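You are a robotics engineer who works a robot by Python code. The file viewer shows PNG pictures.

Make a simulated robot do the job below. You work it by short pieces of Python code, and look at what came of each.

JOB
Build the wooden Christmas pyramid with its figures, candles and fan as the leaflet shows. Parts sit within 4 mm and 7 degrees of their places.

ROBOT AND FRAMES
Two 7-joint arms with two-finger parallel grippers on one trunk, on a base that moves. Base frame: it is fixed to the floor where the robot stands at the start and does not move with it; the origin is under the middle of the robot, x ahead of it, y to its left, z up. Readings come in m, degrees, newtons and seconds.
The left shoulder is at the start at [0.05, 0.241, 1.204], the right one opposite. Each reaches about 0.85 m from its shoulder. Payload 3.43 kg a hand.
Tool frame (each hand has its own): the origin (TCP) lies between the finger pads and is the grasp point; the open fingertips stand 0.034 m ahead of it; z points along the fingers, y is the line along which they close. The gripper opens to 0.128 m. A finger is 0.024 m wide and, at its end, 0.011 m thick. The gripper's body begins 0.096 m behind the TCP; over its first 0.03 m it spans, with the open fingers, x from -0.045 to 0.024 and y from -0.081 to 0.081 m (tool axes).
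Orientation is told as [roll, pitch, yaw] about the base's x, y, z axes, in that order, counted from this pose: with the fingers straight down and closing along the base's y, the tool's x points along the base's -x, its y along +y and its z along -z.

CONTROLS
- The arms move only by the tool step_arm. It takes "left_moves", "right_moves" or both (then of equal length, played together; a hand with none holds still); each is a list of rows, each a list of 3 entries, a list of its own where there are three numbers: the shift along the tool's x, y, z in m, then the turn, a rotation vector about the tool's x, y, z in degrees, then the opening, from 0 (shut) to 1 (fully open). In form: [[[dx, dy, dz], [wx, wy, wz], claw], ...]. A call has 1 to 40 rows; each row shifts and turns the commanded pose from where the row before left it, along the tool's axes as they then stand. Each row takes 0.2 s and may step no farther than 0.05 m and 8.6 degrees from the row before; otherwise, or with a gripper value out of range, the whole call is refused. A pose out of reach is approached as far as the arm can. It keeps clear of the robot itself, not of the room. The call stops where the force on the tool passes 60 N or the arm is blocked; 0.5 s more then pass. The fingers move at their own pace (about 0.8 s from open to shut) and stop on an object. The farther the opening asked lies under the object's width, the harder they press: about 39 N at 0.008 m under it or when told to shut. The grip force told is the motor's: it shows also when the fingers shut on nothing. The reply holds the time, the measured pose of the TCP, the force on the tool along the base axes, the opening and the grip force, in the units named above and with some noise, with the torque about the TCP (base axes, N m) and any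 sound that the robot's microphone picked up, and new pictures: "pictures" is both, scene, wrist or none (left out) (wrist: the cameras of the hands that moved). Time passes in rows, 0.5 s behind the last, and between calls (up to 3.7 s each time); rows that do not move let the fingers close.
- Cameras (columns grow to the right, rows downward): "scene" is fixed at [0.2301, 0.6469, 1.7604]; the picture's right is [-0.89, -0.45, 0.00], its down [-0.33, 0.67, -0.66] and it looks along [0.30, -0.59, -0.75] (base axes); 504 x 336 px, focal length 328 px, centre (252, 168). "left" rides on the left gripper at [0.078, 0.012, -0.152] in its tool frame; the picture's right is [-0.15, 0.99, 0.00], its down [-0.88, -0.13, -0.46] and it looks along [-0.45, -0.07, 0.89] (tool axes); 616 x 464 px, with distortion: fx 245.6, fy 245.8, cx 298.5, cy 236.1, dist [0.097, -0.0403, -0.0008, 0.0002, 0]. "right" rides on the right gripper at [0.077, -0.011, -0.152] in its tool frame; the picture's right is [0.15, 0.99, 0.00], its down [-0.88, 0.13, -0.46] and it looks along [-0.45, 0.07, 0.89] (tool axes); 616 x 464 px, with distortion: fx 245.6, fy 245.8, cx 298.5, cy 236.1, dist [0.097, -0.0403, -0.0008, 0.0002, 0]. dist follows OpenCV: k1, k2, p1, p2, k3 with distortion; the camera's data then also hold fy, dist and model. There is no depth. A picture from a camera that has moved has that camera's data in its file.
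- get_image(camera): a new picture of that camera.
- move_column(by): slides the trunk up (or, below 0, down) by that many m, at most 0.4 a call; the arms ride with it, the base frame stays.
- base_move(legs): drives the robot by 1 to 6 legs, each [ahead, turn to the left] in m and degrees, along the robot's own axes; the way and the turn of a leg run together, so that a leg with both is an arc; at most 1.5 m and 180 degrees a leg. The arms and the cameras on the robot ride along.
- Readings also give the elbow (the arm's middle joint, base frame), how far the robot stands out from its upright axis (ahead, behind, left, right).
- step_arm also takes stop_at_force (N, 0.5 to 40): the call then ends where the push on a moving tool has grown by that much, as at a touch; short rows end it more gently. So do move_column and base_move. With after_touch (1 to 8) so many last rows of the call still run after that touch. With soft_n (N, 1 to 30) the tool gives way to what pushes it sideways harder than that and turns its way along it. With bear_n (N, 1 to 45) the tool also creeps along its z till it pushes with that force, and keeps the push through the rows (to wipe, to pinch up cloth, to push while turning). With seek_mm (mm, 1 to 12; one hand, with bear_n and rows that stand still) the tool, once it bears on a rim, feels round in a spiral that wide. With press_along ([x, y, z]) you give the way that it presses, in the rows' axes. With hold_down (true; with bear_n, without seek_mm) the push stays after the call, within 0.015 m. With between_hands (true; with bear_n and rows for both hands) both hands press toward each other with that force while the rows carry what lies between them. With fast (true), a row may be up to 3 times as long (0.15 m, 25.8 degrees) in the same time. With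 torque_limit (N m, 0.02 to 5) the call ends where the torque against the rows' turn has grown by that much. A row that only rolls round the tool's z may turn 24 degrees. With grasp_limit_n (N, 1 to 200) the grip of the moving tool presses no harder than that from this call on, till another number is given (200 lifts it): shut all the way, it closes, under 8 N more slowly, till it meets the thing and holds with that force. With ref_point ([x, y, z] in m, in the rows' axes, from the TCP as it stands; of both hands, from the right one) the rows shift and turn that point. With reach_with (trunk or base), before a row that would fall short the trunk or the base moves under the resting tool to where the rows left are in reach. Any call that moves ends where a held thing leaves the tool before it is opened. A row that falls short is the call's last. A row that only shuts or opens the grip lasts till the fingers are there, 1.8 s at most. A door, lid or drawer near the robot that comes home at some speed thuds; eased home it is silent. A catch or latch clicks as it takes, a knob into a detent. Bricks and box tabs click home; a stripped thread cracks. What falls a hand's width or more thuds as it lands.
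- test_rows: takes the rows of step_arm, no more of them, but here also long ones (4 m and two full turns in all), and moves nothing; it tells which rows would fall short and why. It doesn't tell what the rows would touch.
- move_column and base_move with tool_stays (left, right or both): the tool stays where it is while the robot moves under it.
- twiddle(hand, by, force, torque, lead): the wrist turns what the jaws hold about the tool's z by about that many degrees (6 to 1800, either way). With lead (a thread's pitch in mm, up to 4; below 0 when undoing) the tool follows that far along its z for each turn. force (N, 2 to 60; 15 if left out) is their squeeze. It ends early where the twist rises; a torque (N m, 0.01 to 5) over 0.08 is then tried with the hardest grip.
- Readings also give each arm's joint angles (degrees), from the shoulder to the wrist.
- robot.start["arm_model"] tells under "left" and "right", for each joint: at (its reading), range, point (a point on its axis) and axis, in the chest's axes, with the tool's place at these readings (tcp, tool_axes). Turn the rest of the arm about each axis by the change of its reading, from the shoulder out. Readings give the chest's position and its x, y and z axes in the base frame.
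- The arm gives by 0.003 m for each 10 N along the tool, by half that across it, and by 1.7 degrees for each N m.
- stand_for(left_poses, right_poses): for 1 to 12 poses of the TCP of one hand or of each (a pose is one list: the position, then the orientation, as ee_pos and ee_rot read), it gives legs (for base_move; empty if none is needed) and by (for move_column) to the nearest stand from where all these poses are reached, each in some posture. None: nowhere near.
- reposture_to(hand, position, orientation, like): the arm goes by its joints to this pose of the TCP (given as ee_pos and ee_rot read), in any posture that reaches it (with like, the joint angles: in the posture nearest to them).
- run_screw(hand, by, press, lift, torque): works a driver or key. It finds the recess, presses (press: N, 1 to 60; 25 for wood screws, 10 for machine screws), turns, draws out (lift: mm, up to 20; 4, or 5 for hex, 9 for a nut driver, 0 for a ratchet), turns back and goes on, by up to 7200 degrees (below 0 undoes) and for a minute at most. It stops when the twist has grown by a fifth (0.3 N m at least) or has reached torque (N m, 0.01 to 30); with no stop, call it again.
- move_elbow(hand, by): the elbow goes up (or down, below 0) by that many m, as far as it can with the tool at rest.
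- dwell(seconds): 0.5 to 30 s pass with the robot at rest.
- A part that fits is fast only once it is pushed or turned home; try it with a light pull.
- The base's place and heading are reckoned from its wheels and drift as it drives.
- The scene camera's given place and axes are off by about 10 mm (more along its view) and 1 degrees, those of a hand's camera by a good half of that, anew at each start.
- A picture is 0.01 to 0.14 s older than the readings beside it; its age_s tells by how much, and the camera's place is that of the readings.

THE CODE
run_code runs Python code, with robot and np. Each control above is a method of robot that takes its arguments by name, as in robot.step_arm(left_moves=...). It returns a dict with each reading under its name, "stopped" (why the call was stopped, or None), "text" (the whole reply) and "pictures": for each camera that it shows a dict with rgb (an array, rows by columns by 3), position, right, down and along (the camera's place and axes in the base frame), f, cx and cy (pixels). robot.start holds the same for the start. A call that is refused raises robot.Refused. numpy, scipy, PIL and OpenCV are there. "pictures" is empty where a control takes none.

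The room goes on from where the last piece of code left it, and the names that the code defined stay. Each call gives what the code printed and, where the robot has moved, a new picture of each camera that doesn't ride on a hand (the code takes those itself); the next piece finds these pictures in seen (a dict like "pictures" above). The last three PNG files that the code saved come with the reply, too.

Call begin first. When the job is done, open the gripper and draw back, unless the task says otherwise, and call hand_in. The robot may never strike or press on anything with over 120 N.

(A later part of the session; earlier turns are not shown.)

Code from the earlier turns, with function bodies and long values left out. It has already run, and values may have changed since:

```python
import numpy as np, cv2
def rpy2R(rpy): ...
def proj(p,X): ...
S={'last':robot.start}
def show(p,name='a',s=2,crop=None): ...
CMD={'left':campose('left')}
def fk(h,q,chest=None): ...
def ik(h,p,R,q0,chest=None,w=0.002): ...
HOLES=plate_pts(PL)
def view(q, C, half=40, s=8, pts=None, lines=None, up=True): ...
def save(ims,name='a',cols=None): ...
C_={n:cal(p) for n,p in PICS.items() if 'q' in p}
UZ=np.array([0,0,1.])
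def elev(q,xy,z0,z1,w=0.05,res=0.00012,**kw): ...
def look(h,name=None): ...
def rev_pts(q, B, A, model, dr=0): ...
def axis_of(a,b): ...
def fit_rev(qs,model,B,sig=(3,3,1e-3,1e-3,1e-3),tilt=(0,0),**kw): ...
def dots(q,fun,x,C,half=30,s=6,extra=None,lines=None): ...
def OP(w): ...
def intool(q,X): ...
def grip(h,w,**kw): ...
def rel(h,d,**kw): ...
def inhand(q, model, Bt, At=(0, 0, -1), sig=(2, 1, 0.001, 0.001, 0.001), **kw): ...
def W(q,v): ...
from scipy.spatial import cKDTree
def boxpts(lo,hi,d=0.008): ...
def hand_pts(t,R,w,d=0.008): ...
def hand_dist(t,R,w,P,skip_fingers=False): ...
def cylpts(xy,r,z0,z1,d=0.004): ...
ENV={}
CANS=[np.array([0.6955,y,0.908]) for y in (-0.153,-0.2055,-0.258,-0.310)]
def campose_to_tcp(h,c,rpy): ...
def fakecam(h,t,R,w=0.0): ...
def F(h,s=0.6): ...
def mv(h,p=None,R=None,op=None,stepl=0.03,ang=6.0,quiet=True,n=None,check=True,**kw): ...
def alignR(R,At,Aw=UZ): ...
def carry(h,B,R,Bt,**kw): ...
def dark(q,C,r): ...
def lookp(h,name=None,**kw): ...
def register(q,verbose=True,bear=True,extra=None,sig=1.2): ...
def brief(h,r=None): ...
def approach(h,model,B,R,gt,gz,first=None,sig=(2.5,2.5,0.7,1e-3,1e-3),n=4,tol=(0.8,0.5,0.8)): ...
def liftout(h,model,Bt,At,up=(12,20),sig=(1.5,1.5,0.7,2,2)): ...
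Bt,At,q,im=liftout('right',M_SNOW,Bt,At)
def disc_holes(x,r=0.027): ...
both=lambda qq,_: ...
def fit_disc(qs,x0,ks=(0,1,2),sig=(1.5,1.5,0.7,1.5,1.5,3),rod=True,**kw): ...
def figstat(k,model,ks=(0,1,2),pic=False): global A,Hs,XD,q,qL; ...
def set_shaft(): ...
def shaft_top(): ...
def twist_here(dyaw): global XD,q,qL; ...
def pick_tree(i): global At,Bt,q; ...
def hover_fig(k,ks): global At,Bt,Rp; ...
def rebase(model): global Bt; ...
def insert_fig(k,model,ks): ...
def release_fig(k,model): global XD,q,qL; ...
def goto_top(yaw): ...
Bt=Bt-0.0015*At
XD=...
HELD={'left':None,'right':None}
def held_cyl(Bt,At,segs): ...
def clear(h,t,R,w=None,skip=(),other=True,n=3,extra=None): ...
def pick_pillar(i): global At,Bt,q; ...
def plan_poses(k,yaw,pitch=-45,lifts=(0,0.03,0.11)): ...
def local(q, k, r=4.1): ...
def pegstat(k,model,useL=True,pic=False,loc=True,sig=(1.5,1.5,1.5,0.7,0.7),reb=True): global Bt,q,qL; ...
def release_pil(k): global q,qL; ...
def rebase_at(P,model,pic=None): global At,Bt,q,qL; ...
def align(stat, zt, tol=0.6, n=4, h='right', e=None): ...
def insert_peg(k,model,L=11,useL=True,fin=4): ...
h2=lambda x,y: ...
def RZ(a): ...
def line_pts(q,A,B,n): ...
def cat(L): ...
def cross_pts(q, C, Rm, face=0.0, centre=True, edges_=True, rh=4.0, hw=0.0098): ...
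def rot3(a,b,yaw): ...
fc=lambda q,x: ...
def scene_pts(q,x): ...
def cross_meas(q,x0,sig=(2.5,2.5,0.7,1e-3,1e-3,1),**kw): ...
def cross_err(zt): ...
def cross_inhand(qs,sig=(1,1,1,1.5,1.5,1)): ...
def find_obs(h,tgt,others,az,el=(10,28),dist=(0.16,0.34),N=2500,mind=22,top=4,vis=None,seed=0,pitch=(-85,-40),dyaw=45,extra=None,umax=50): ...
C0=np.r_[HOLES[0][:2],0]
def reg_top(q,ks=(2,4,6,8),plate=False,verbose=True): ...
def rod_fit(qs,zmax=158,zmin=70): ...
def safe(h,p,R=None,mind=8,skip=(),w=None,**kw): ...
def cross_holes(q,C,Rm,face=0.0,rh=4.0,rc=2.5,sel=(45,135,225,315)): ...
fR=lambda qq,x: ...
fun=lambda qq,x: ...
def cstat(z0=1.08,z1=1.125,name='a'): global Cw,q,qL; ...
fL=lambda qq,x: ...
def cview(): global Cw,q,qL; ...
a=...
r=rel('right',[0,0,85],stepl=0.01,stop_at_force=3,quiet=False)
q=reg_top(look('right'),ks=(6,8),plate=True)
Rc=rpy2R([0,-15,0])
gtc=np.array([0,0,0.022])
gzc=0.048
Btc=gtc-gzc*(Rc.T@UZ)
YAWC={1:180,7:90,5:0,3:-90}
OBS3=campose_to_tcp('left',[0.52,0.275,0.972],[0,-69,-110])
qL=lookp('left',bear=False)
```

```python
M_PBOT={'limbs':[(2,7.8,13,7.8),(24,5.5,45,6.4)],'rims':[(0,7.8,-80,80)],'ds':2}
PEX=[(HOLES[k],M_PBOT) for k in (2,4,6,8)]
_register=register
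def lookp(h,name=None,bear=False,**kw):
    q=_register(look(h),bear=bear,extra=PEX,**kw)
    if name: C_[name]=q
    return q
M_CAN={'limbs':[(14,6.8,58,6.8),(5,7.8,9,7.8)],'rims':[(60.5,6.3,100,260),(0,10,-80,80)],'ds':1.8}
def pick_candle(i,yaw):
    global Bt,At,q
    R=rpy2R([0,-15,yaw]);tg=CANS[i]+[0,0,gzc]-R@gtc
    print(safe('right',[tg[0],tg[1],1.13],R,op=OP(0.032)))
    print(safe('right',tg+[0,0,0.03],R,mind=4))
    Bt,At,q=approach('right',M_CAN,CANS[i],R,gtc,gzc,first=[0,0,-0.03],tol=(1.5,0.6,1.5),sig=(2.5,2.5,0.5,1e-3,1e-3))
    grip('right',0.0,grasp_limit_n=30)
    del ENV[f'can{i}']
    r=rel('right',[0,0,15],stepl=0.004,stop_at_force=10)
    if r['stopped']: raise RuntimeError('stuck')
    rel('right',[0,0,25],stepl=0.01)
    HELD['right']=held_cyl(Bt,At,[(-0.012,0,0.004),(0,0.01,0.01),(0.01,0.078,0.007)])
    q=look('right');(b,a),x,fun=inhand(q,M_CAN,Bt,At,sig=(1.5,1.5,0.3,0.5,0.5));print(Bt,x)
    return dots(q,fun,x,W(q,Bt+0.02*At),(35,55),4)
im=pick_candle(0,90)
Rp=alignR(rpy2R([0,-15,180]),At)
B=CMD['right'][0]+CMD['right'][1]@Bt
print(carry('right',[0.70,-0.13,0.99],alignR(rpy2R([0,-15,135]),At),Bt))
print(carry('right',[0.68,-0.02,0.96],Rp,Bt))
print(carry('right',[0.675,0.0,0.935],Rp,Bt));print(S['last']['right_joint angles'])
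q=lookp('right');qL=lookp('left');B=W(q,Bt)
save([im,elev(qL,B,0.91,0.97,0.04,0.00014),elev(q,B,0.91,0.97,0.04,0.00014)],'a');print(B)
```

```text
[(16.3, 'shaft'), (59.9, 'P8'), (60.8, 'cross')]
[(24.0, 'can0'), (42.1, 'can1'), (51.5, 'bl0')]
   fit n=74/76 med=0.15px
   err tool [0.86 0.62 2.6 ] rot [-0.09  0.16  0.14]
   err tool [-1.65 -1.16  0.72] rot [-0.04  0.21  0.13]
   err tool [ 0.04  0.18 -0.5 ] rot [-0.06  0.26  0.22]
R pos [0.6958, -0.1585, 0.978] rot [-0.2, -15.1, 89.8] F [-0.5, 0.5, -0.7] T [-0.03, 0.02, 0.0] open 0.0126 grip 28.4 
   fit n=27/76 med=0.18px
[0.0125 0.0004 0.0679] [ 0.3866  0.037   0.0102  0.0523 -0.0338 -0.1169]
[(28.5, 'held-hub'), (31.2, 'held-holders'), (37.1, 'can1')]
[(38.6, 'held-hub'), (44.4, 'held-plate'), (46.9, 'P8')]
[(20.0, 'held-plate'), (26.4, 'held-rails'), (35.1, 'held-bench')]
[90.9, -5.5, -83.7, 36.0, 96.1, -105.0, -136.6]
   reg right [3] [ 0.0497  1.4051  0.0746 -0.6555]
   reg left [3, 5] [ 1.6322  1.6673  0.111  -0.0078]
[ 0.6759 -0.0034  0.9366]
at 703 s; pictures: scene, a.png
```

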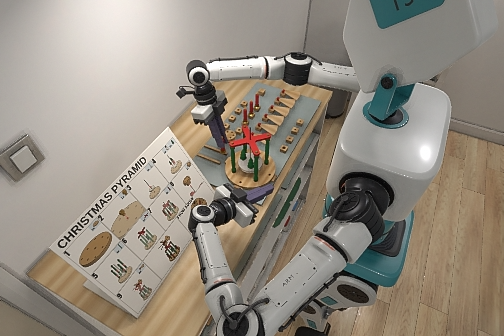

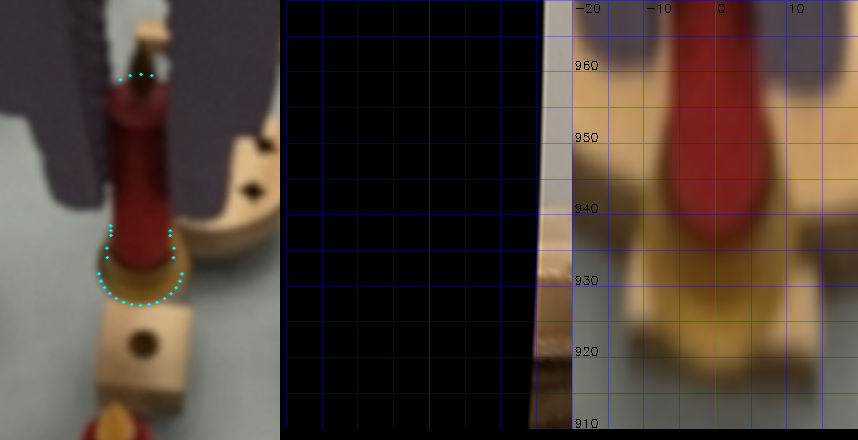

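```python
OBS4=campose_to_tcp('left',[0.535,0.275,0.972],[0,-69,-101])
print(proj(fakecam('left',*OBS4),HOLES[1]))
print(safe('left',*OBS4))
print(carry('right',HOLES[1]+[0.003,0,0.026],Rp,Bt))
q=lookp('right');qL=lookp('left')
save([elev(qq,HOLES[1],0.895,0.965,0.04,0.00012) for qq in (q,qL)],'a');print((W(q,Bt)-HOLES[1])*1000)
```

```text
[478.824  110.5906]
[(40.1, 'P4'), (45.0, 'bench'), (52.7, 'leaflet')]
[(14.2, 'held-plate'), (23.2, 'P2'), (23.4, 'P8')]
   reg right [1, 3, 7] [-0.141   2.5819  0.2738 -0.6516]
   reg left [3, 5] [ 1.0985  1.1598 -0.5433  0.004 ]
[ 4.2495 -2.4882 27.3751]
at 706 s; pictures: scene, a.png
```

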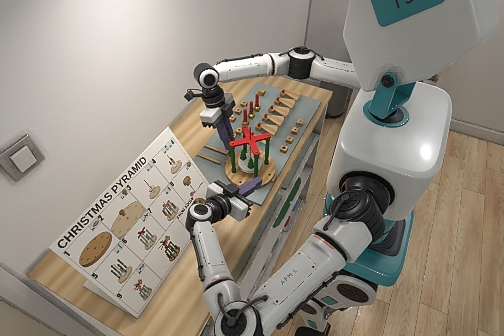

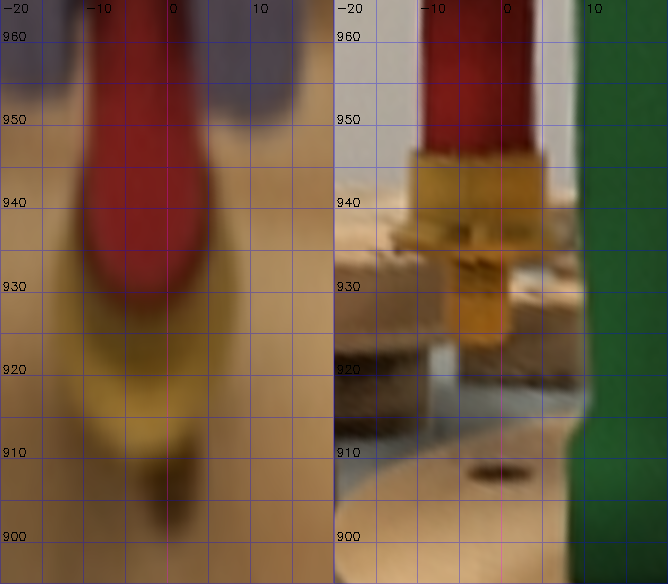

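```python
M_CANP={'limbs':[(-9,3.85,-2,3.85),(5,8.2,11,8.2),(14,6.8,38,6.8)],'rims':[(12.2,6.8,-60,60),(0.7,11,-90,90),(-11,3.0,-60,60)],'ds':1.3}
def pegstat(k,model,useL=True,pic=False,loc=True,sig=(1.5,1.5,1.5,0.7,0.7),reb=True):
    global q,qL,Bt
    q=lookp('right',verbose=False);qs=[q]
    if useL: qL=lookp('left',verbose=False);qs.append(local(qL,k) if loc else qL)
    a=q['T'][1]@At;tilt=np.degrees(np.arctan2(a[:2],a[2]))
    x,fs=fit_rev(qs,model,W(qs[0],Bt),sig=sig if useL else (0.5,0.5,0.2,0.2,0.2),tilt=tilt,quiet=True);e=x-np.r_[HOLES[k]*1000,0,0,0]
    print('part-hole',np.round(e,2),'pred',np.round((W(qs[0],Bt)-HOLES[k])*1000,2),np.round(tilt,2),'F',F('right'))
    if reb and useL: Bt=intool(qs[0],x[:3]/1000)
    if pic: save([dots(qq,fs,x,x[:3]/1000+[0,0,0.005],(30,45) if qq['cam']=='right' else (50,75),5 if qq['cam']=='right' else 3) for qq in qs]+[elev(qs[-1],HOLES[k],0.895,0.949,0.036,0.00012)],'b')
    return e
e=pegstat(1,M_CANP,pic=True)
```

```text
part-hole [ 3.68 -1.96 26.19  0.01  0.19 -0.04] pred [ 4.28 -2.46 27.46] [ 0.01 -0.22] F [-0.3 -0.4  0.5]
at 707 s; pictures: scene, b.png
```

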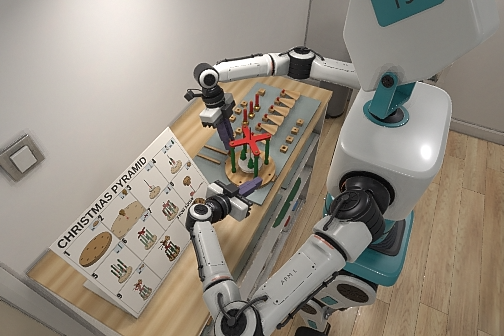

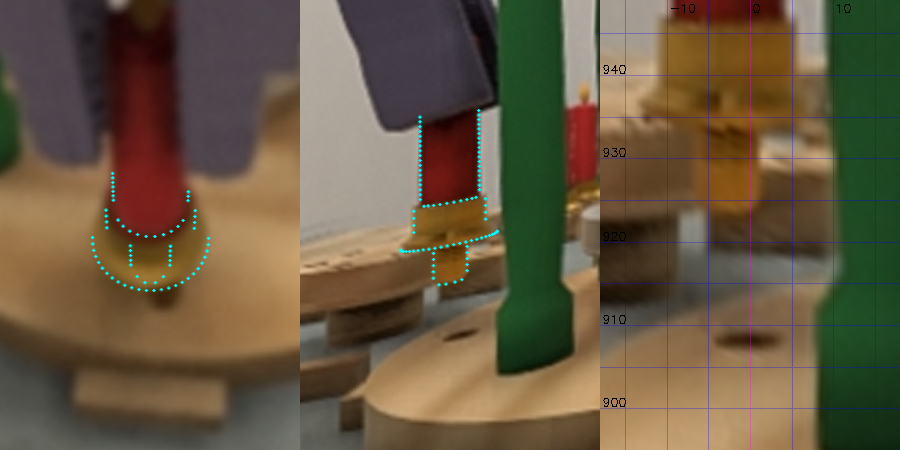

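```python
def release_can(k,useL=True):
    global q,qL
    rel('right',[0,0,1.0]);grip('right',0.026);HELD['right']=None
    d=-CMD['right'][1][:,2]
    r=mv('right',CMD['right'][0]+0.055*d,stepl=0.008,stop_at_force=3)
    ENV[f'C{k}']=np.vstack([cylpts(HOLES[k],0.011,0.908,0.912),cylpts(HOLES[k],0.007,0.912,0.97),cylpts(HOLES[k],0.003,0.97,0.987)])
    q=lookp('right',verbose=False);qL=lookp('left',verbose=False)
    x,fs=fit_rev([q,qL] if useL else [q],{'limbs':[(5,8.2,11,8.2),(14,6.8,58,6.8)],'rims':[(12.2,6.8,-60,60),(0.7,11,-90,90),(61,6.3,0,360)]},HOLES[k],sig=(1,1,1,1.5,1.5));print('candle',x-np.r_[HOLES[k]*1000,0,0,0])
    p=CMD['right'][0]+0.06*d;print(safe('right',[p[0],p[1],1.13],mind=5))
ok=insert_peg(1,M_CANP);print(ok)
if ok:
    release_can(1)
    print(safe('right',[0.69,-0.12,1.14],[0,-15,130]))
    im=pick_candle(1,90)
```

```text
part-hole [ 3.66 -2.01 26.19  0.15  0.1  -0.04] pred [ 3.71 -2.   26.2 ] [ 0.01 -0.22] F [ 0.2  0.2 -0.7]
part-hole [-1.42 -0.43 15.94  0.24  2.   -0.11] pred [-1.27 -0.12 15.6 ] [-0.03 -0.15] F [ 0.3  0.2 -1.1]
part-hole [ 0.05 -0.36 13.76 -0.03  0.21 -0.06] pred [-0.14 -0.72 13.92] [-0.03 -0.22] F [ 0.   1.4 -0.1]
R pos [0.6499, -0.003, 0.985] rot [-0.4, -15.1, -179.8] F [-0.1, 0.8, -0.6] T [-0.01, 0.01, 0.0] open 0.0126 grip 27.6 
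part-hole [ 0.13  0.62  7.17  0.12  0.03 -0.07] pred [0.15 0.7  7.08] [ 0.02 -0.15] F [-1.  -0.6 -0.3]
R pos [0.6493, -0.0013, 0.9791] rot [-0.4, -15.0, -179.8] F [-0.2, 0.1, 0.3] T [0.0, -0.02, 0.05] open 0.0126 grip 27.6 STOP stopped in row 10 (right hand): the force on the tool changed by as much as was asked; the
part-hole [-0.25  1.11 -0.17  0.58 -0.27 -0.02] pred [ 0.08  0.69 -0.29] [ 0.07 -0.19] F [ 0.4 -0.5  0.4]
True
R pos [0.65, -0.0026, 0.9789] rot [-0.4, -15.1, -179.8] F [-0.1, 0.2, 0.5] T [0.01, -0.02, -0.01] open 0.0264 grip 0.1 
   fit n=234/248 med=0.21px
candle [ 0.2846  0.184  -0.2498  0.0086  0.5732 -0.0136]
[(26.9, 'C1'), (28.6, 'cross'), (29.9, 'P2')]
[(64.3, 'cross'), (68.2, 'P8'), (76.0, 'P2')]
[(103.2, 'cross'), (107.3, 'can1'), (108.3, 'P8')]
[(7.9, 'can1'), (33.3, 'can2'), (55.9, 'bl1')]
   fit n=72/76 med=0.08px
   err tool [-3.25 -1.75 -0.33] rot [-0.    0.28  0.1 ]
   err tool [ 1.   -0.34 -0.44] rot [0.   0.23 0.14]
R pos [0.6965, -0.2094, 0.9778] rot [-0.2, -15.0, 89.9] F [0.8, 0.8, 0.4] T [-0.02, 0.02, -0.04] open 0.0125 grip 28.2 
   fit n=29/76 med=0.18px
[ 0.0134 -0.0001  0.0679] [ 0.2028  0.3153  0.0124  0.1037 -0.0294 -0.2189]
at 742 s; pictures: scene, b.png
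```

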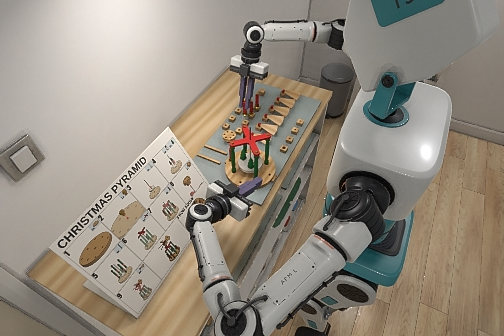

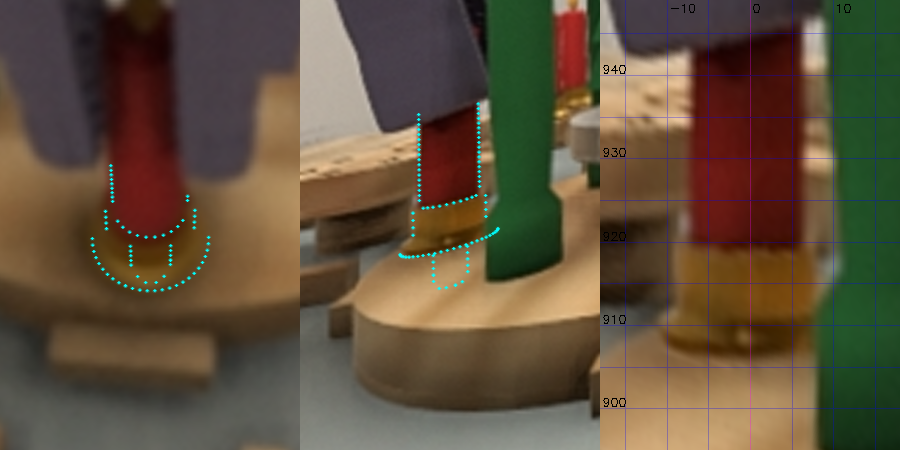

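```python
def can_rebase():
    R=alignR(rpy2R([0,-15,30]),At)
    B=CMD['right'][0]+CMD['right'][1]@Bt
    print(carry('right',[B[0]-0.03,B[1],0.965],CMD['right'][1],Bt))
    print(carry('right',[0.56,-0.16,0.96],alignR(rpy2R([0,-15,70]),At),Bt))
    print(carry('right',[0.487,-0.075,0.935],R,Bt))
    rebase_at(None,M_CANP)
can_rebase()
Rp=alignR(rpy2R([0,-15,90]),At)
print(carry('right',[0.53,-0.12,0.94],alignR(rpy2R([0,-15,60]),At),Bt))
print(carry('right',[0.569,-0.11,0.94],Rp,Bt))
print(carry('right',HOLES[7]+[0,-0.002,0.026],Rp,Bt))
e=pegstat(7,M_CANP,False,pic=True)
```

```text
[(31.6, 'held-holders'), (35.9, 'held-can2'), (36.7, 'can2')]
[(26.0, 'held-bl0'), (28.8, 'held-bl1'), (43.6, 'held-holders')]
[(20.3, 'held-plate'), (22.7, 'P6'), (23.8, 'held-bl0')]
   fit n=141/188 med=0.32px
rebase shift [ 0.314   0.8655 -0.6954] tilt [ 0.0524 -0.0237] [-0.2746  0.0036]
[(20.6, 'held-plate'), (22.5, 'P6'), (26.4, 'held-holders')]
[(13.9, 'held-bl0'), (24.2, 'held-plate'), (29.4, 'held-holders')]
[(14.9, 'held-plate'), (18.9, 'held-bl0'), (22.4, 'P8')]
part-hole [-0.92 -3.07 25.25 -0.18 -0.14 -0.04] pred [-1.2  -3.41 25.24] [-0.18 -0.13] F [-0.1 -0.6 -0.5]
at 752 s; pictures: scene, a.png, b.png
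```

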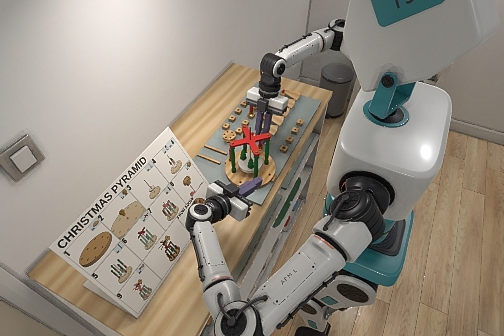

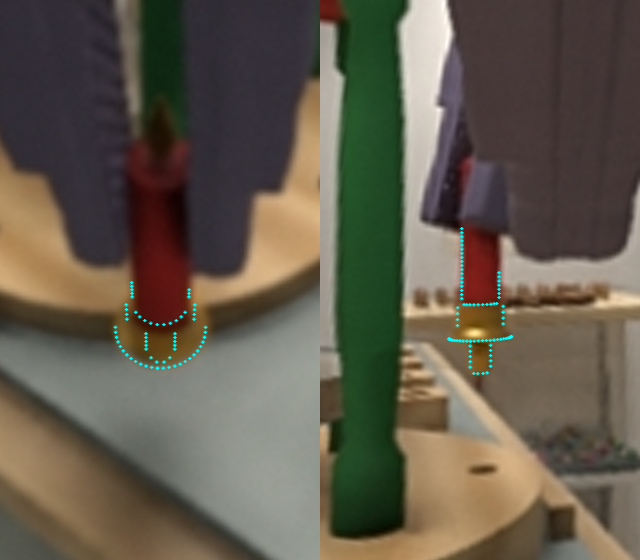

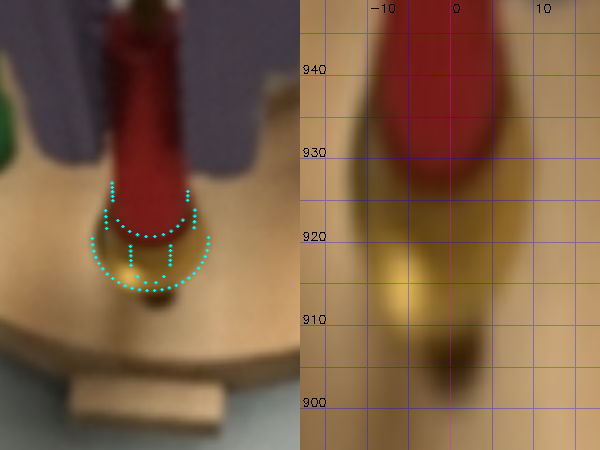

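```python
ok=insert_peg(7,M_CANP,useL=False);print(ok)
if ok:
    release_can(7,False)
    CANS[2][2]=CANS[3][2]=0.9082
    im=pick_candle(2,60)
    for yaw in (-45,-60,-75,-90):
        R=alignR(rpy2R([0,-15,yaw]),At);t=HOLES[3]-R@Bt
        qq,e=ik('right',t,R,[90,0,-85,70,85,-100,150]);print(yaw,clear('right',t,R,0.026,other=False,skip=('plate','bench')),qq.round(),round(e,2))
```

```text
part-hole [-0.82 -3.24 25.46 -0.19 -0.14 -0.03] pred [-1.04 -3.57 25.45] [-0.18 -0.12] F [ 0.2 -0.9  1.1]
part-hole [ 0.56  0.2  15.84 -0.19 -0.08 -0.03] pred [ 0.43 -0.09 15.83] [-0.19 -0.06] F [-0.4  0.4  0.1]
part-hole [ 0.6   0.21 13.73 -0.17 -0.07  0.04] pred [ 0.46 -0.23 13.72] [-0.17 -0.05] F [-0.1  0.7 -1.1]
part-hole [-0.29 -0.27 13.67 -0.16 -0.09  0.1 ] pred [-0.42 -0.75 13.67] [-0.16 -0.07] F [-0.3  0.5  0.2]
R pos [0.5698, -0.0823, 0.9857] rot [-0.4, -15.2, 90.1] F [-0.9, -0.1, 0.6] T [0.03, -0.03, -0.02] open 0.0125 grip 27.4 
part-hole [-0.05  0.17  6.52 -0.16 -0.07  0.08] pred [-0.33 -0.2   6.5 ] [-0.15 -0.08] F [0.  0.1 0.4]
R pos [0.5705, -0.0832, 0.9781] rot [-0.4, -15.2, 90.1] F [-0.1, -1.2, 2.8] T [0.03, 0.03, 0.02] open 0.0125 grip 27.5 
part-hole [ 0.48  0.18  0.49 -0.15 -0.08  0.  ] pred [ 0.26 -0.23  0.49] [-0.15 -0.08] F [-0.6 -0.3  2.5]
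True
R pos [0.5705, -0.0833, 0.9781] rot [-0.3, -15.1, 90.1] F [-0.5, 0.7, -0.4] T [-0.01, 0.01, 0.01] open 0.0258 grip 0.0 
   fit n=119/124 med=0.14px
candle [ 0.3423  0.5442  0.1364  0.4633 -1.6433 -0.1277]
[(24.5, 'C7'), (26.0, 'cross'), (27.7, 'P6')]
[(72.1, 'cross'), (78.2, 'P8'), (79.8, 'P6')]
[(7.8, 'can2'), (23.3, 'can3'), (55.2, 'bl2')]
   fit n=75/76 med=0.14px
   err tool [-1.7  -2.98  1.38] rot [0.12 0.23 0.17]
   err tool [ 0.35  1.35 -0.04] rot [0.23 0.29 0.16]
   err tool [-0.36  0.49 -1.64] rot [0.11 0.22 0.17]
   err tool [0.15 0.36 0.93] rot [0.15 0.27 0.2 ]
R pos [0.6945, -0.2622, 0.9793] rot [0.0, -15.1, 59.9] F [-0.3, 0.6, 0.0] T [0.0, 0.0, -0.04] open 0.0127 grip 28.1 
   fit n=27/76 med=0.20px
[0.0126 0.0006 0.0693] [ 0.1183 -0.6395  0.01    0.1006  0.0515 -0.102 ]
-45 [(4.5, 'cross'), (6.6, 'P4'), (11.4, 'shaft')] [  91.   -7.  -91.   83.   81. -100.  135.] 0.0
-60 [(8.4, 'cross'), (8.9, 'P4'), (14.0, 'shaft')] [  90.   -9.  -90.   78.   82. -102.  146.] 0.0
-75 [(12.8, 'P4'), (16.9, 'cross'), (18.4, 'shaft')] [  89.  -11.  -90.   73.   84. -104.  158.] 0.0
-90 [(16.5, 'P4'), (16.8, 'P2'), (21.3, 'shaft')] [  84.  -13.  -83.   68.   79. -111.  169.] 0.0
at 784 s; pictures: scene, b.png
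```

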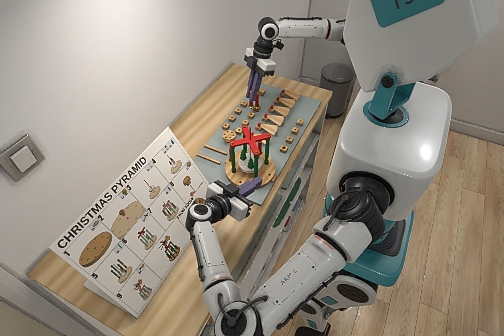

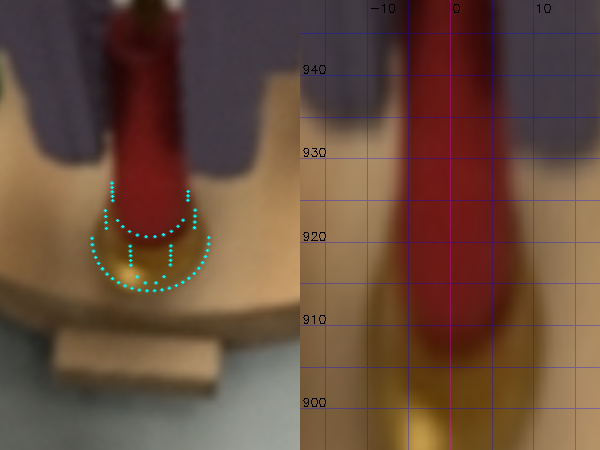

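```python
def armclear(h):
    _,_,pts,_=fk(h,S['last'][h+'_joint angles']);out=[]
    segs=[(pts[1],pts[3]),(pts[3],pts[5])];P=np.vstack([a+np.linspace(0,1,12)[:,None]*(b-a) for a,b in segs])
    tr=cKDTree(P);d=sorted((round((tr.query(v)[0].min()-0.06)*1000),k) for k,v in ENV.items())[:2]
    print('  arm',h,d,'elbow',S['last'][h+'_elbow'],S['last'][h+'_joint angles'])
can_rebase()
Rp=alignR(rpy2R([0,-15,-75]),At);t3=HOLES[3]-Rp@Bt
ps=[(t3+[0,0,z],Rp,0.026) for z in (0,0.03,0.08,0.15)]+[(np.array([0.5,0.08,0.95])-alignR(rpy2R([0,-15,-40]),At)@Bt,alignR(rpy2R([0,-15,-40]),At),0.014)]
cands=find_obs('left',HOLES[3]+[0,0,0.008],ps,(95,150),(8,25),dist=(0.2,0.42),mind=35,N=5000)
```

```text
[(27.7, 'can3'), (29.4, 'held-holders'), (35.3, 'held-can3')]
[(26.0, 'held-bl0'), (27.5, 'held-bl1'), (31.5, 'held-bl2')]
[(20.3, 'held-plate'), (23.8, 'P6'), (23.8, 'held-bl0')]
   fit n=141/188 med=0.24px
rebase shift [ 0.1856 -0.3174  0.3082] tilt [-0.087  -0.1999] [-0.2862 -0.1427]
px/mm 1.92 bearing 134 cam [0.3696 0.2717 0.958 ] rpy [  0. -78. -84.] [(34.3, 'bench'), (47.7, 'P4')]
px/mm 1.88 bearing 123 cam [0.4058 0.3226 0.9685] rpy [  0. -69. -99.] [(41.6, 'bench'), (53.5, 'P4')]
px/mm 1.78 bearing 126 cam [0.3902 0.3129 0.9745] rpy [  0. -64. -95.] [(45.3, 'bench'), (52.3, 'P4')]
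px/mm 1.77 bearing 106 cam [0.4775 0.3749 0.9892] rpy [   0.  -62. -117.] [(47.1, 'bench'), (59.3, 'P4')]
at 789 s; pictures: scene, a.png
```

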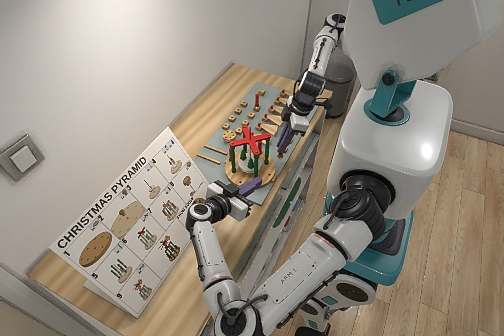

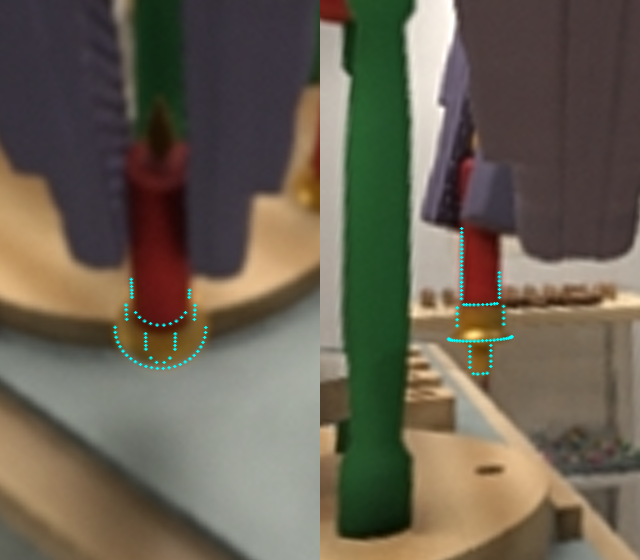

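```python
OBS5=cands[3];print(safe('left',*OBS5));armclear('left')
RA=lambda yaw:alignR(rpy2R([0,-15,yaw]),At)
print(carry('right',[0.475,-0.04,1.0],RA(10),Bt));armclear('right')
print(carry('right',[0.485,0.06,1.0],RA(-35),Bt));armclear('right')
print(carry('right',[0.55,0.10,1.0],RA(-70),Bt));armclear('right')
print(carry('right',HOLES[3]+[0,0.012,0.06],Rp,Bt));armclear('right')
print(carry('right',HOLES[3]+[0,0.002,0.026],Rp,Bt));armclear('right')
e=pegstat(3,M_CANP,True,pic=True)
```

```text
[(46.7, 'bench'), (55.4, 'P4'), (58.2, 'leaflet')]
  arm left [(140, 'leaflet'), (151, 'bench')] elbow [0.2325, 0.5473, 1.1836] [50.3, 84.9, -69.3, 115.6, 142.4, -78.6, -101.9]
[(19.9, 'cross'), (23.1, 'P6'), (24.7, 'held-plate')]
  arm right [(201, 'shaft'), (211, 'cross')] elbow [0.4797, -0.3403, 1.2909] [107.2, 22.5, -84.5, 129.4, 94.9, -91.6, 97.7]
[(9.3, 'cross'), (15.0, 'P4'), (21.1, 'held-cross')]
  arm right [(178, 'shaft'), (204, 'cross')] elbow [0.4881, -0.1937, 1.3174] [111.6, -4.7, -89.8, 100.0, 100.8, -96.6, 139.0]
[(12.1, 'cross'), (15.5, 'P4'), (20.7, 'held-cross')]
  arm right [(152, 'shaft'), (189, 'P4')] elbow [0.4733, -0.1344, 1.3009] [109.3, -16.1, -94.3, 68.1, 103.8, -101.6, 152.9]
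[(25.3, 'cross'), (27.8, 'P4'), (32.0, 'P2')]
  arm right [(123, 'shaft'), (162, 'P4')] elbow [0.485, -0.1463, 1.2853] [106.5, -13.8, -98.4, 68.8, 103.3, -98.5, 155.8]
[(13.9, 'held-plate'), (18.2, 'cross'), (20.5, 'P4')]
  arm right [(95, 'shaft'), (133, 'P4')] elbow [0.4911, -0.1533, 1.2674] [103.2, -12.1, -100.6, 71.8, 100.8, -95.6, 157.1]
part-hole [ 1.6   0.81 26.73 -2.83 10.98  0.02] pred [ 1.36  1.75 26.24] [-0.29  0.08] F [ 0.1  0.6 -0.8]
at 799 s; pictures: scene, b.png
```

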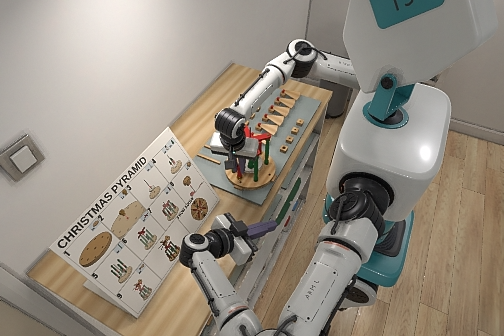

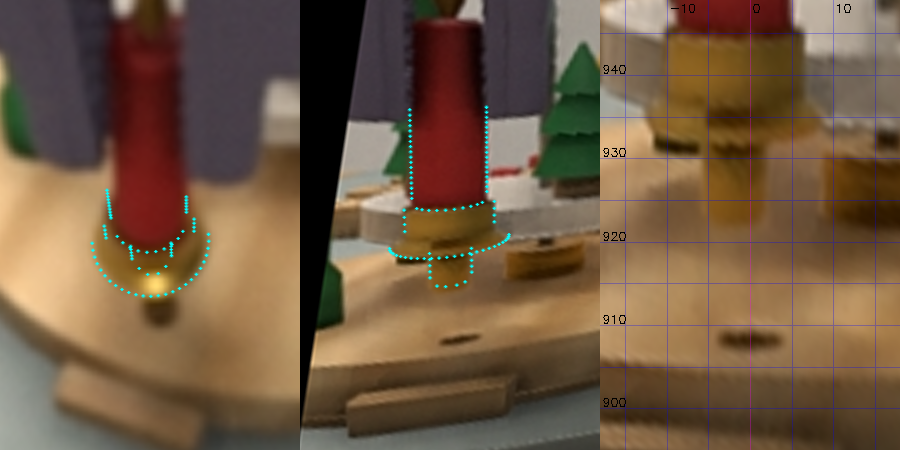

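```python
Bt=Bt+q['T'][1].T@(np.array([1.36-1.6,1.75-0.81,26.24-26.73])/1000)
Mfull={'limbs':[(5,8.2,11,8.2),(14,6.8,58,6.8)],'rims':[(12.2,6.8,-60,60),(0.7,11,-90,90),(61,6.3,0,360)]}
a=q['T'][1]@At;tilt=np.degrees(np.arctan2(a[:2],a[2]))
x0=np.r_[W(q,Bt)*1000,tilt,0];fun=lambda qq,x:rev_pts(qq,x[:3]/1000,axis_of(x[3],x[4]),Mfull)
x,_=fit_rev([q,qL],Mfull,W(q,Bt),sig=(1,1,1,3,3),tilt=tilt);print(x-np.r_[HOLES[3]*1000,0,0,0])
save([dots(q,fun,x0,W(q,Bt+0.025*At),(30,50),7),dots(qL,fun,x0,W(q,Bt+0.025*At),(60,87),4)],'a')
```

```text
fit n=178/248 med=0.29px
[ 1.5886  0.4991 25.257  -0.036   1.7456 -0.0553]
at 799 s; pictures: a.png
```

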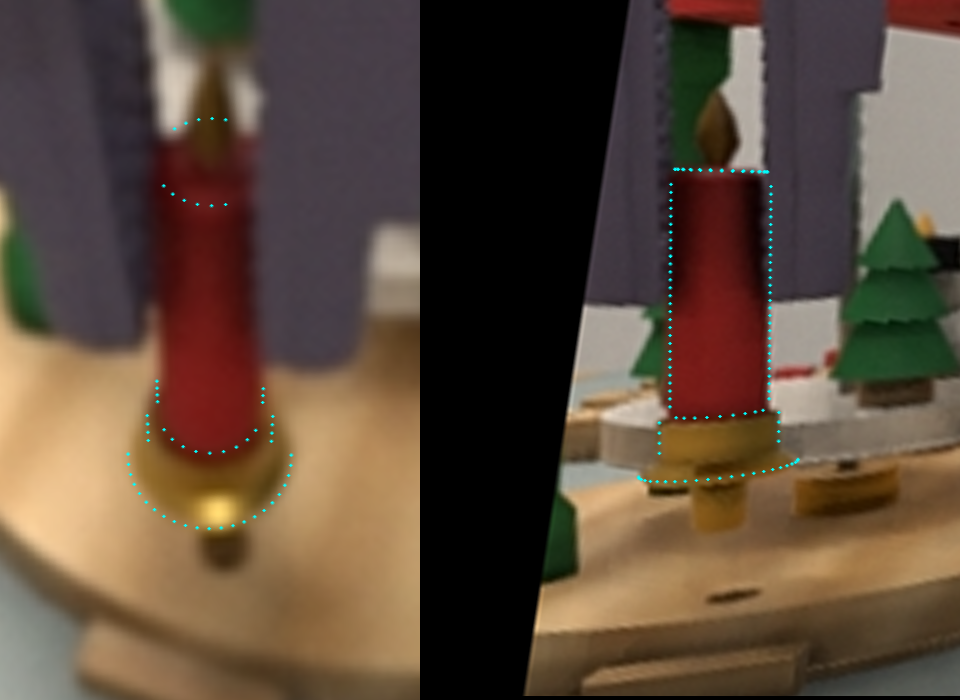

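```python
def pegstat(k,model,useL=True,pic=False,loc=True,sig=(1.0,1.0,1.0,1e-3,1e-3),reb=True):
    global q,qL,Bt
    q=lookp('right',verbose=False);qs=[q]
    if useL or pic: qL=lookp('left',verbose=False)
    if useL: qs.append(local(qL,k) if loc else qL)
    a=q['T'][1]@At;tilt=np.degrees(np.arctan2(a[:2],a[2]))
    x,fs=fit_rev(qs,model,W(qs[0],Bt),sig=sig if useL else (0.15,0.15,0.1,1e-3,1e-3),tilt=tilt,quiet=True);e=x-np.r_[HOLES[k]*1000,0,0,0]
    print('part-hole',np.round(e[:3],2),'pred',np.round((W(qs[0],Bt)-HOLES[k])*1000,2),np.round(tilt,2),'F',F('right'))
    if reb and useL: Bt=intool(qs[0],x[:3]/1000)
    if pic: save([dots(q,fs,x,x[:3]/1000+[0,0,0.005],(30,45),5),elev(qL,HOLES[k],0.895,0.949,0.036,0.00012)],'b')
    return e
ok=insert_peg(3,M_CANP,useL=False);print(ok);armclear('right')
```

```text
part-hole [ 1.23  1.52 26.17] pred [ 1.26  1.8  26.17] [-0.29  0.08] F [ 0.1  0.1 -1. ]
part-hole [-0.97 -0.4  14.34] pred [-0.97 -0.17 14.33] [-0.28  0.06] F [-0.3  0.  -0.5]
part-hole [-0.   -0.05 13.07] pred [ 0.02  0.24 13.07] [-0.23  0.1 ] F [-0.8  0.  -0.4]
R pos [0.5662, 0.0769, 0.9845] rot [0.1, -15.2, -75.2] F [-0.1, -0.7, 0.2] T [0.05, -0.01, 0.01] open 0.0127 grip 27.9 
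part-hole [-0.52 -0.09  6.76] pred [-0.54 -0.01  6.74] [-0.35  0.08] F [ 0.6 -0.2  0.9]
R pos [0.5659, 0.078, 0.9783] rot [0.0, -15.2, -75.2] F [0.3, 0.1, 3.2] T [-0.04, 0.01, -0.01] open 0.0127 grip 28.3 
part-hole [-0.44  0.31  0.53] pred [-0.49  0.36  0.51] [-0.3  0.1] F [-0.2 -0.2  2.5]
True
  arm right [(76, 'shaft'), (111, 'P4')] elbow [0.4938, -0.1527, 1.256] [100.7, -12.1, -102.3, 72.7, 98.9, -93.7, 158.2]
at 811 s; pictures: scene, b.png
```

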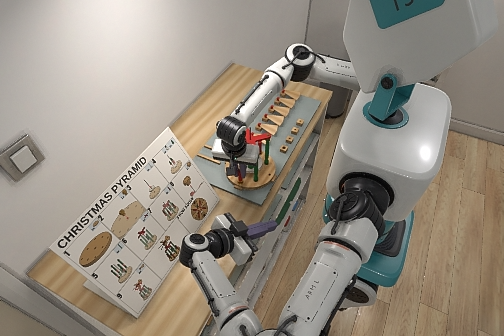

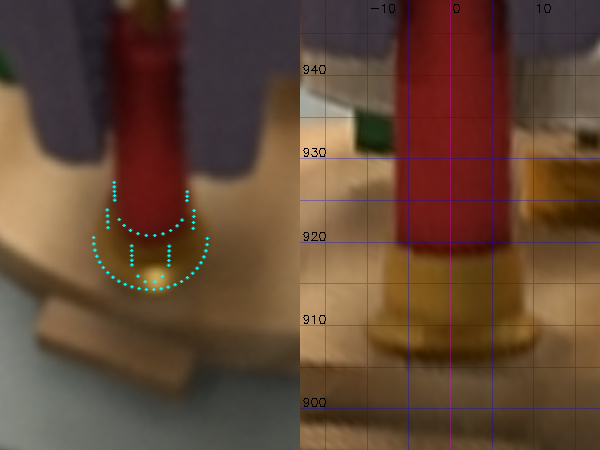

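```python
def release_can(k,useL=True):
    global q,qL
    rel('right',[0,0,1.0]);grip('right',0.026);HELD['right']=None
    d=-CMD['right'][1][:,2]
    r=mv('right',CMD['right'][0]+0.055*d,stepl=0.008,stop_at_force=3)
    ENV[f'C{k}']=np.vstack([cylpts(HOLES[k],0.011,0.908,0.912),cylpts(HOLES[k],0.007,0.912,0.97),cylpts(HOLES[k],0.003,0.97,0.987)])
    q=lookp('right',verbose=False);qL=lookp('left',verbose=False)
    x,fs=fit_rev([q,qL] if useL else [q],Mfull,HOLES[k],sig=(1,1,1,1.5,1.5));print('candle',x-np.r_[HOLES[k]*1000,0,0,0])
    print(safe('right',CMD['right'][0]+0.065*d+[0,0,0.02],mind=5))
release_can(3)
print(safe('right',[0.49,0.05,1.15],[0,-15,-35]))
print(safe('right',[0.5,-0.1,1.16],[0,-15,20]))
im=pick_candle(3,30)
B=CMD['right'][0]+CMD['right'][1]@Bt
print(carry('right',[B[0]-0.03,B[1],0.965],CMD['right'][1],Bt))
print(carry('right',[0.5,-0.16,0.96],RA(20),Bt))
Rp=RA(0)
print(carry('right',[0.465,-0.03,0.945],Rp,Bt))
print(carry('right',HOLES[5]+[-0.002,0,0.026],Rp,Bt));armclear('right')
e=pegstat(5,M_CANP,True,pic=True)
```

```text
R pos [0.5658, 0.0781, 0.9783] rot [0.0, -15.2, -75.2] F [0.2, 0.6, 0.4] T [0.03, 0.0, -0.01] open 0.0255 grip 0.0 
   fit n=244/248 med=0.25px
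candle [-0.1254 -1.1065 -0.3153 -0.3286  1.8247  0.1292]
Traceback (most recent call last):
  File "code107", line 11, in <module>
    release_can(3)
    ~~~~~~~~~~~^^^
  File "code107", line 10, in release_can
    print(safe('right',CMD['right'][0]+0.065*d+[0,0,0.02],mind=5))
          ~~~~^^^^^^^^^^^^^^^^^^^^^^^^^^^^^^^^^^^^^^^^^^^^^^^^^^^
  File "code87", line 8, in safe
    r=mv(h,p,R,**kw)
  File "code39", line 11, in mv
    if 'every row is in reach' not in t: raise RuntimeError('not moved: '+t)
                                         ^^^^^^^^^^^^^^^^^^^^^^^^^^^^^^^^^^^
RuntimeError: not moved: right hand would fall short: row 2, 3 (row 2: the arm would meet the robot's body; short by 0.006 m and 0.0 degrees; no clear posture reaches the last pose from here; it does with the tool turned by [8.0, 13.0, -3.0] degrees about the base axes; with reach_with the robot looks for a place from which the rows are in reach)
at 816 s; pictures: scene
```

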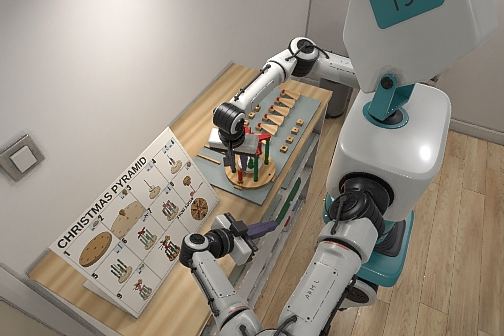

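```python
print(CMD['right'][0])
print(safe('right',[0.562,0.088,1.10],[0,-6,-72]))
print(safe('right',[0.55,0.075,1.16],[0,-3,-50]))
print(safe('right',[0.51,0.0,1.17],[0,-10,-15]))
print(safe('right',[0.54,-0.14,1.17],[0,-15,20]))
im=pick_candle(3,30)
B=CMD['right'][0]+CMD['right'][1]@Bt
print(carry('right',[B[0]-0.03,B[1],0.965],CMD['right'][1],Bt))
print(carry('right',[0.5,-0.16,0.96],RA(20),Bt))
Rp=RA(0)
print(carry('right',[0.47,-0.04,0.945],RA(10),Bt))
print(carry('right',HOLES[5]+[-0.002,0,0.026],Rp,Bt));armclear('right')
e=pegstat(5,M_CANP,True,pic=True)
```

```text
[0.5621 0.0901 1.0307]
[(19.0, 'cross'), (22.2, 'C3'), (24.2, 'P4')]
[(34.1, 'cross'), (37.2, 'P4'), (49.9, 'P2')]
[(50.8, 'shaft'), (78.5, 'P4'), (80.0, 'cross')]
[(50.5, 'shaft'), (85.4, 'P6'), (87.8, 'cross')]
[(107.3, 'can3'), (112.9, 'cross'), (118.5, 'P6')]
[(7.8, 'can3'), (59.0, 'bl2'), (62.1, 'bl3')]
   fit n=72/76 med=0.11px
   err tool [-1.58 -2.24  3.29] rot [0.02 0.27 0.15]
   err tool [ 0.78  1.13 -0.44] rot [-0.01  0.21  0.19]
   err tool [ 0.79  0.19 -0.76] rot [-0.    0.3   0.14]
R pos [0.6934, -0.3103, 0.9771] rot [0.0, -14.8, 29.8] F [0.2, 1.2, 1.3] T [0.03, 0.01, -0.04] open 0.0126 grip 28.6 
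   fit n=26/76 med=0.18px
[0.0134 0.0003 0.0675] [ 0.3924 -0.3882 -0.0013 -0.091  -0.1661  0.0914]
[(28.0, 'held-holders'), (36.8, 'held-bl3'), (41.4, 'held-bl2')]
[(28.0, 'held-bl1'), (29.0, 'held-bl2'), (32.9, 'held-bl3')]
[(27.1, 'held-plate'), (28.7, 'P6'), (34.9, 'held-cross')]
[(14.2, 'held-plate'), (19.7, 'P6'), (22.1, 'P4')]
  arm right [(131, 'shaft'), (139, 'cross')] elbow [0.5045, -0.2937, 1.2351] [95.8, 13.6, -89.4, 122.2, 81.2, -94.1, 108.3]
part-hole [-0.84  0.19 26.7 ] pred [-0.65  0.11 27.04] [-0.17 -0.03] F [ 0.8 -0.2 -0.2]
at 842 s; pictures: scene, b.png
```

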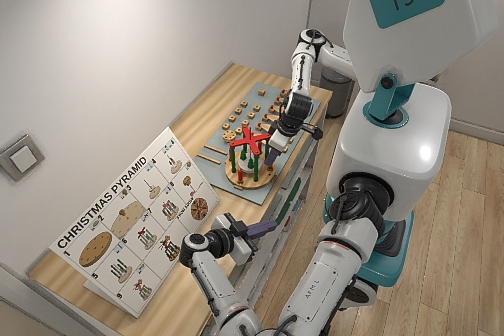

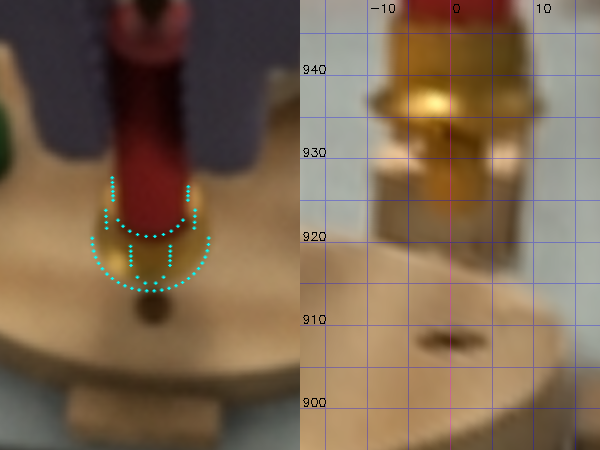

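```python
ok=insert_peg(5,M_CANP);print(ok)
if ok:
    release_can(5)
    print(safe('right',[0.56,-0.17,1.14],[0,-15,30]))
    print(safe('right',[0.66,-0.17,1.0],[0,-35,60],op=OP(0.08)));q=look('right','h1');show(q,'v0')
    print(safe('right',[0.60,-0.27,0.975],[0,-10,0]));q=look('right','h2');show(q,'v1')
```

```text
part-hole [-0.86  0.18 26.76] pred [-0.91  0.29 26.64] [-0.17 -0.02] F [-0.2  1.1 -0.1]
part-hole [-1.45 -0.03 15.11] pred [-1.51 -0.04 14.49] [-0.18 -0.02] F [ 1.   0.  -0.5]
part-hole [-0.08 -0.78 12.28] pred [ 0.1  -0.51 12.88] [-0.17 -0.02] F [ 0.  -0.4 -0.6]
part-hole [ 0.08 -0.78 14.62] pred [-0.08 -0.93 14.53] [-0.2   0.01] F [ 0.2 -0.2 -0.4]
part-hole [-0.47  0.34 13.06] pred [-0.39  0.32 13.31] [-0.16 -0.01] F [1.  0.1 0.3]
R pos [0.4908, -0.0032, 0.9865] rot [-0.1, -15.4, 0.1] F [0.7, -0.4, -0.7] T [-0.02, 0.02, 0.0] open 0.0126 grip 28.5 STOP stopped in row 6 (right hand): the force on the tool changed by as much as was asked; the 
part-hole [-0.11  0.06  9.24] pred [-0.09  0.02  9.06] [-0.13  0.02] F [ 0.1 -0.1  0. ]
False
at 857 s; pictures: scene, b.png
```

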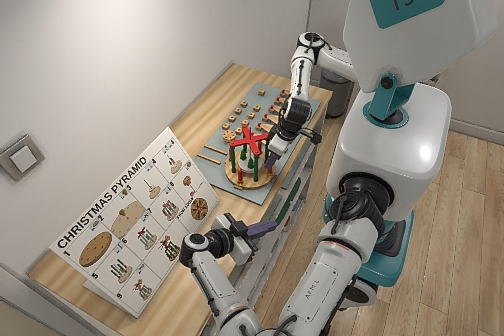

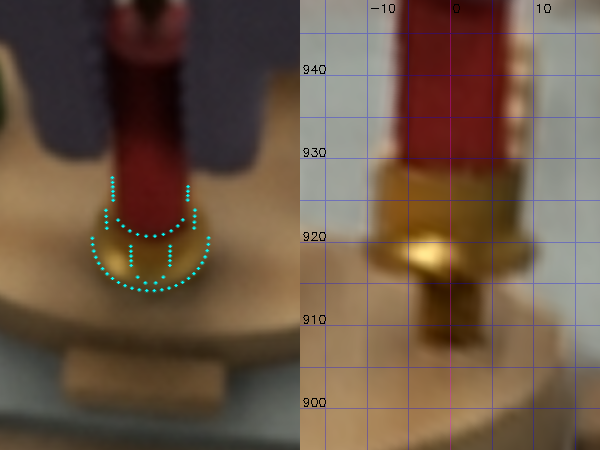

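```python
r=rel('right',[0,0,-11],stepl=0.001,stop_at_force=5,quiet=False);e=pegstat(5,M_CANP,True,True,loc=False,reb=False)
if e[2]<1.2:
    release_can(5)
    print(safe('right',[0.56,-0.17,1.14],[0,-15,30]))
    print(safe('right',[0.68,-0.15,1.0],[0,-30,75],op=OP(0.08)));q=look('right','h1');show(q,'v0')
    print(safe('right',[0.61,-0.33,0.975],[0,-10,0]));q=look('right','h2');show(q,'v1')
```

```text
R pos [0.4899, -0.0038, 0.9766] rot [-0.3, -15.2, 0.1] F [-0.9, -0.9, 1.1] T [-0.03, 0.04, -0.01] open 0.0126 grip 28.1 STOP stopped in row 12 (right hand): the force on the tool changed by as much as was asked; the
part-hole [ 0.06 -0.   -0.35] pred [ 0.15  0.07 -0.54] [0.18 0.29] F [-2.7 -1.4  0.1]
R pos [0.4922, -0.0015, 0.9788] rot [-0.1, -15.5, 0.1] F [0.1, 0.5, 0.0] T [-0.04, 0.0, 0.03] open 0.0266 grip 0.0 
   fit n=239/248 med=0.25px
candle [ 0.3949 -0.369   0.1596 -0.6493 -0.2028 -0.1382]
[(22.9, 'C5'), (24.9, 'cross'), (26.3, 'P4')]
[(44.0, 'cross'), (45.4, 'P6'), (58.3, 'P4')]
[(42.6, 'bl0'), (49.6, 'cross'), (52.2, 'hub')]
[(17.5, 'bl4'), (17.6, 'bl2'), (19.2, 'bl3')]
at 876 s; pictures: scene, b.png, v0.png, v1.png
```

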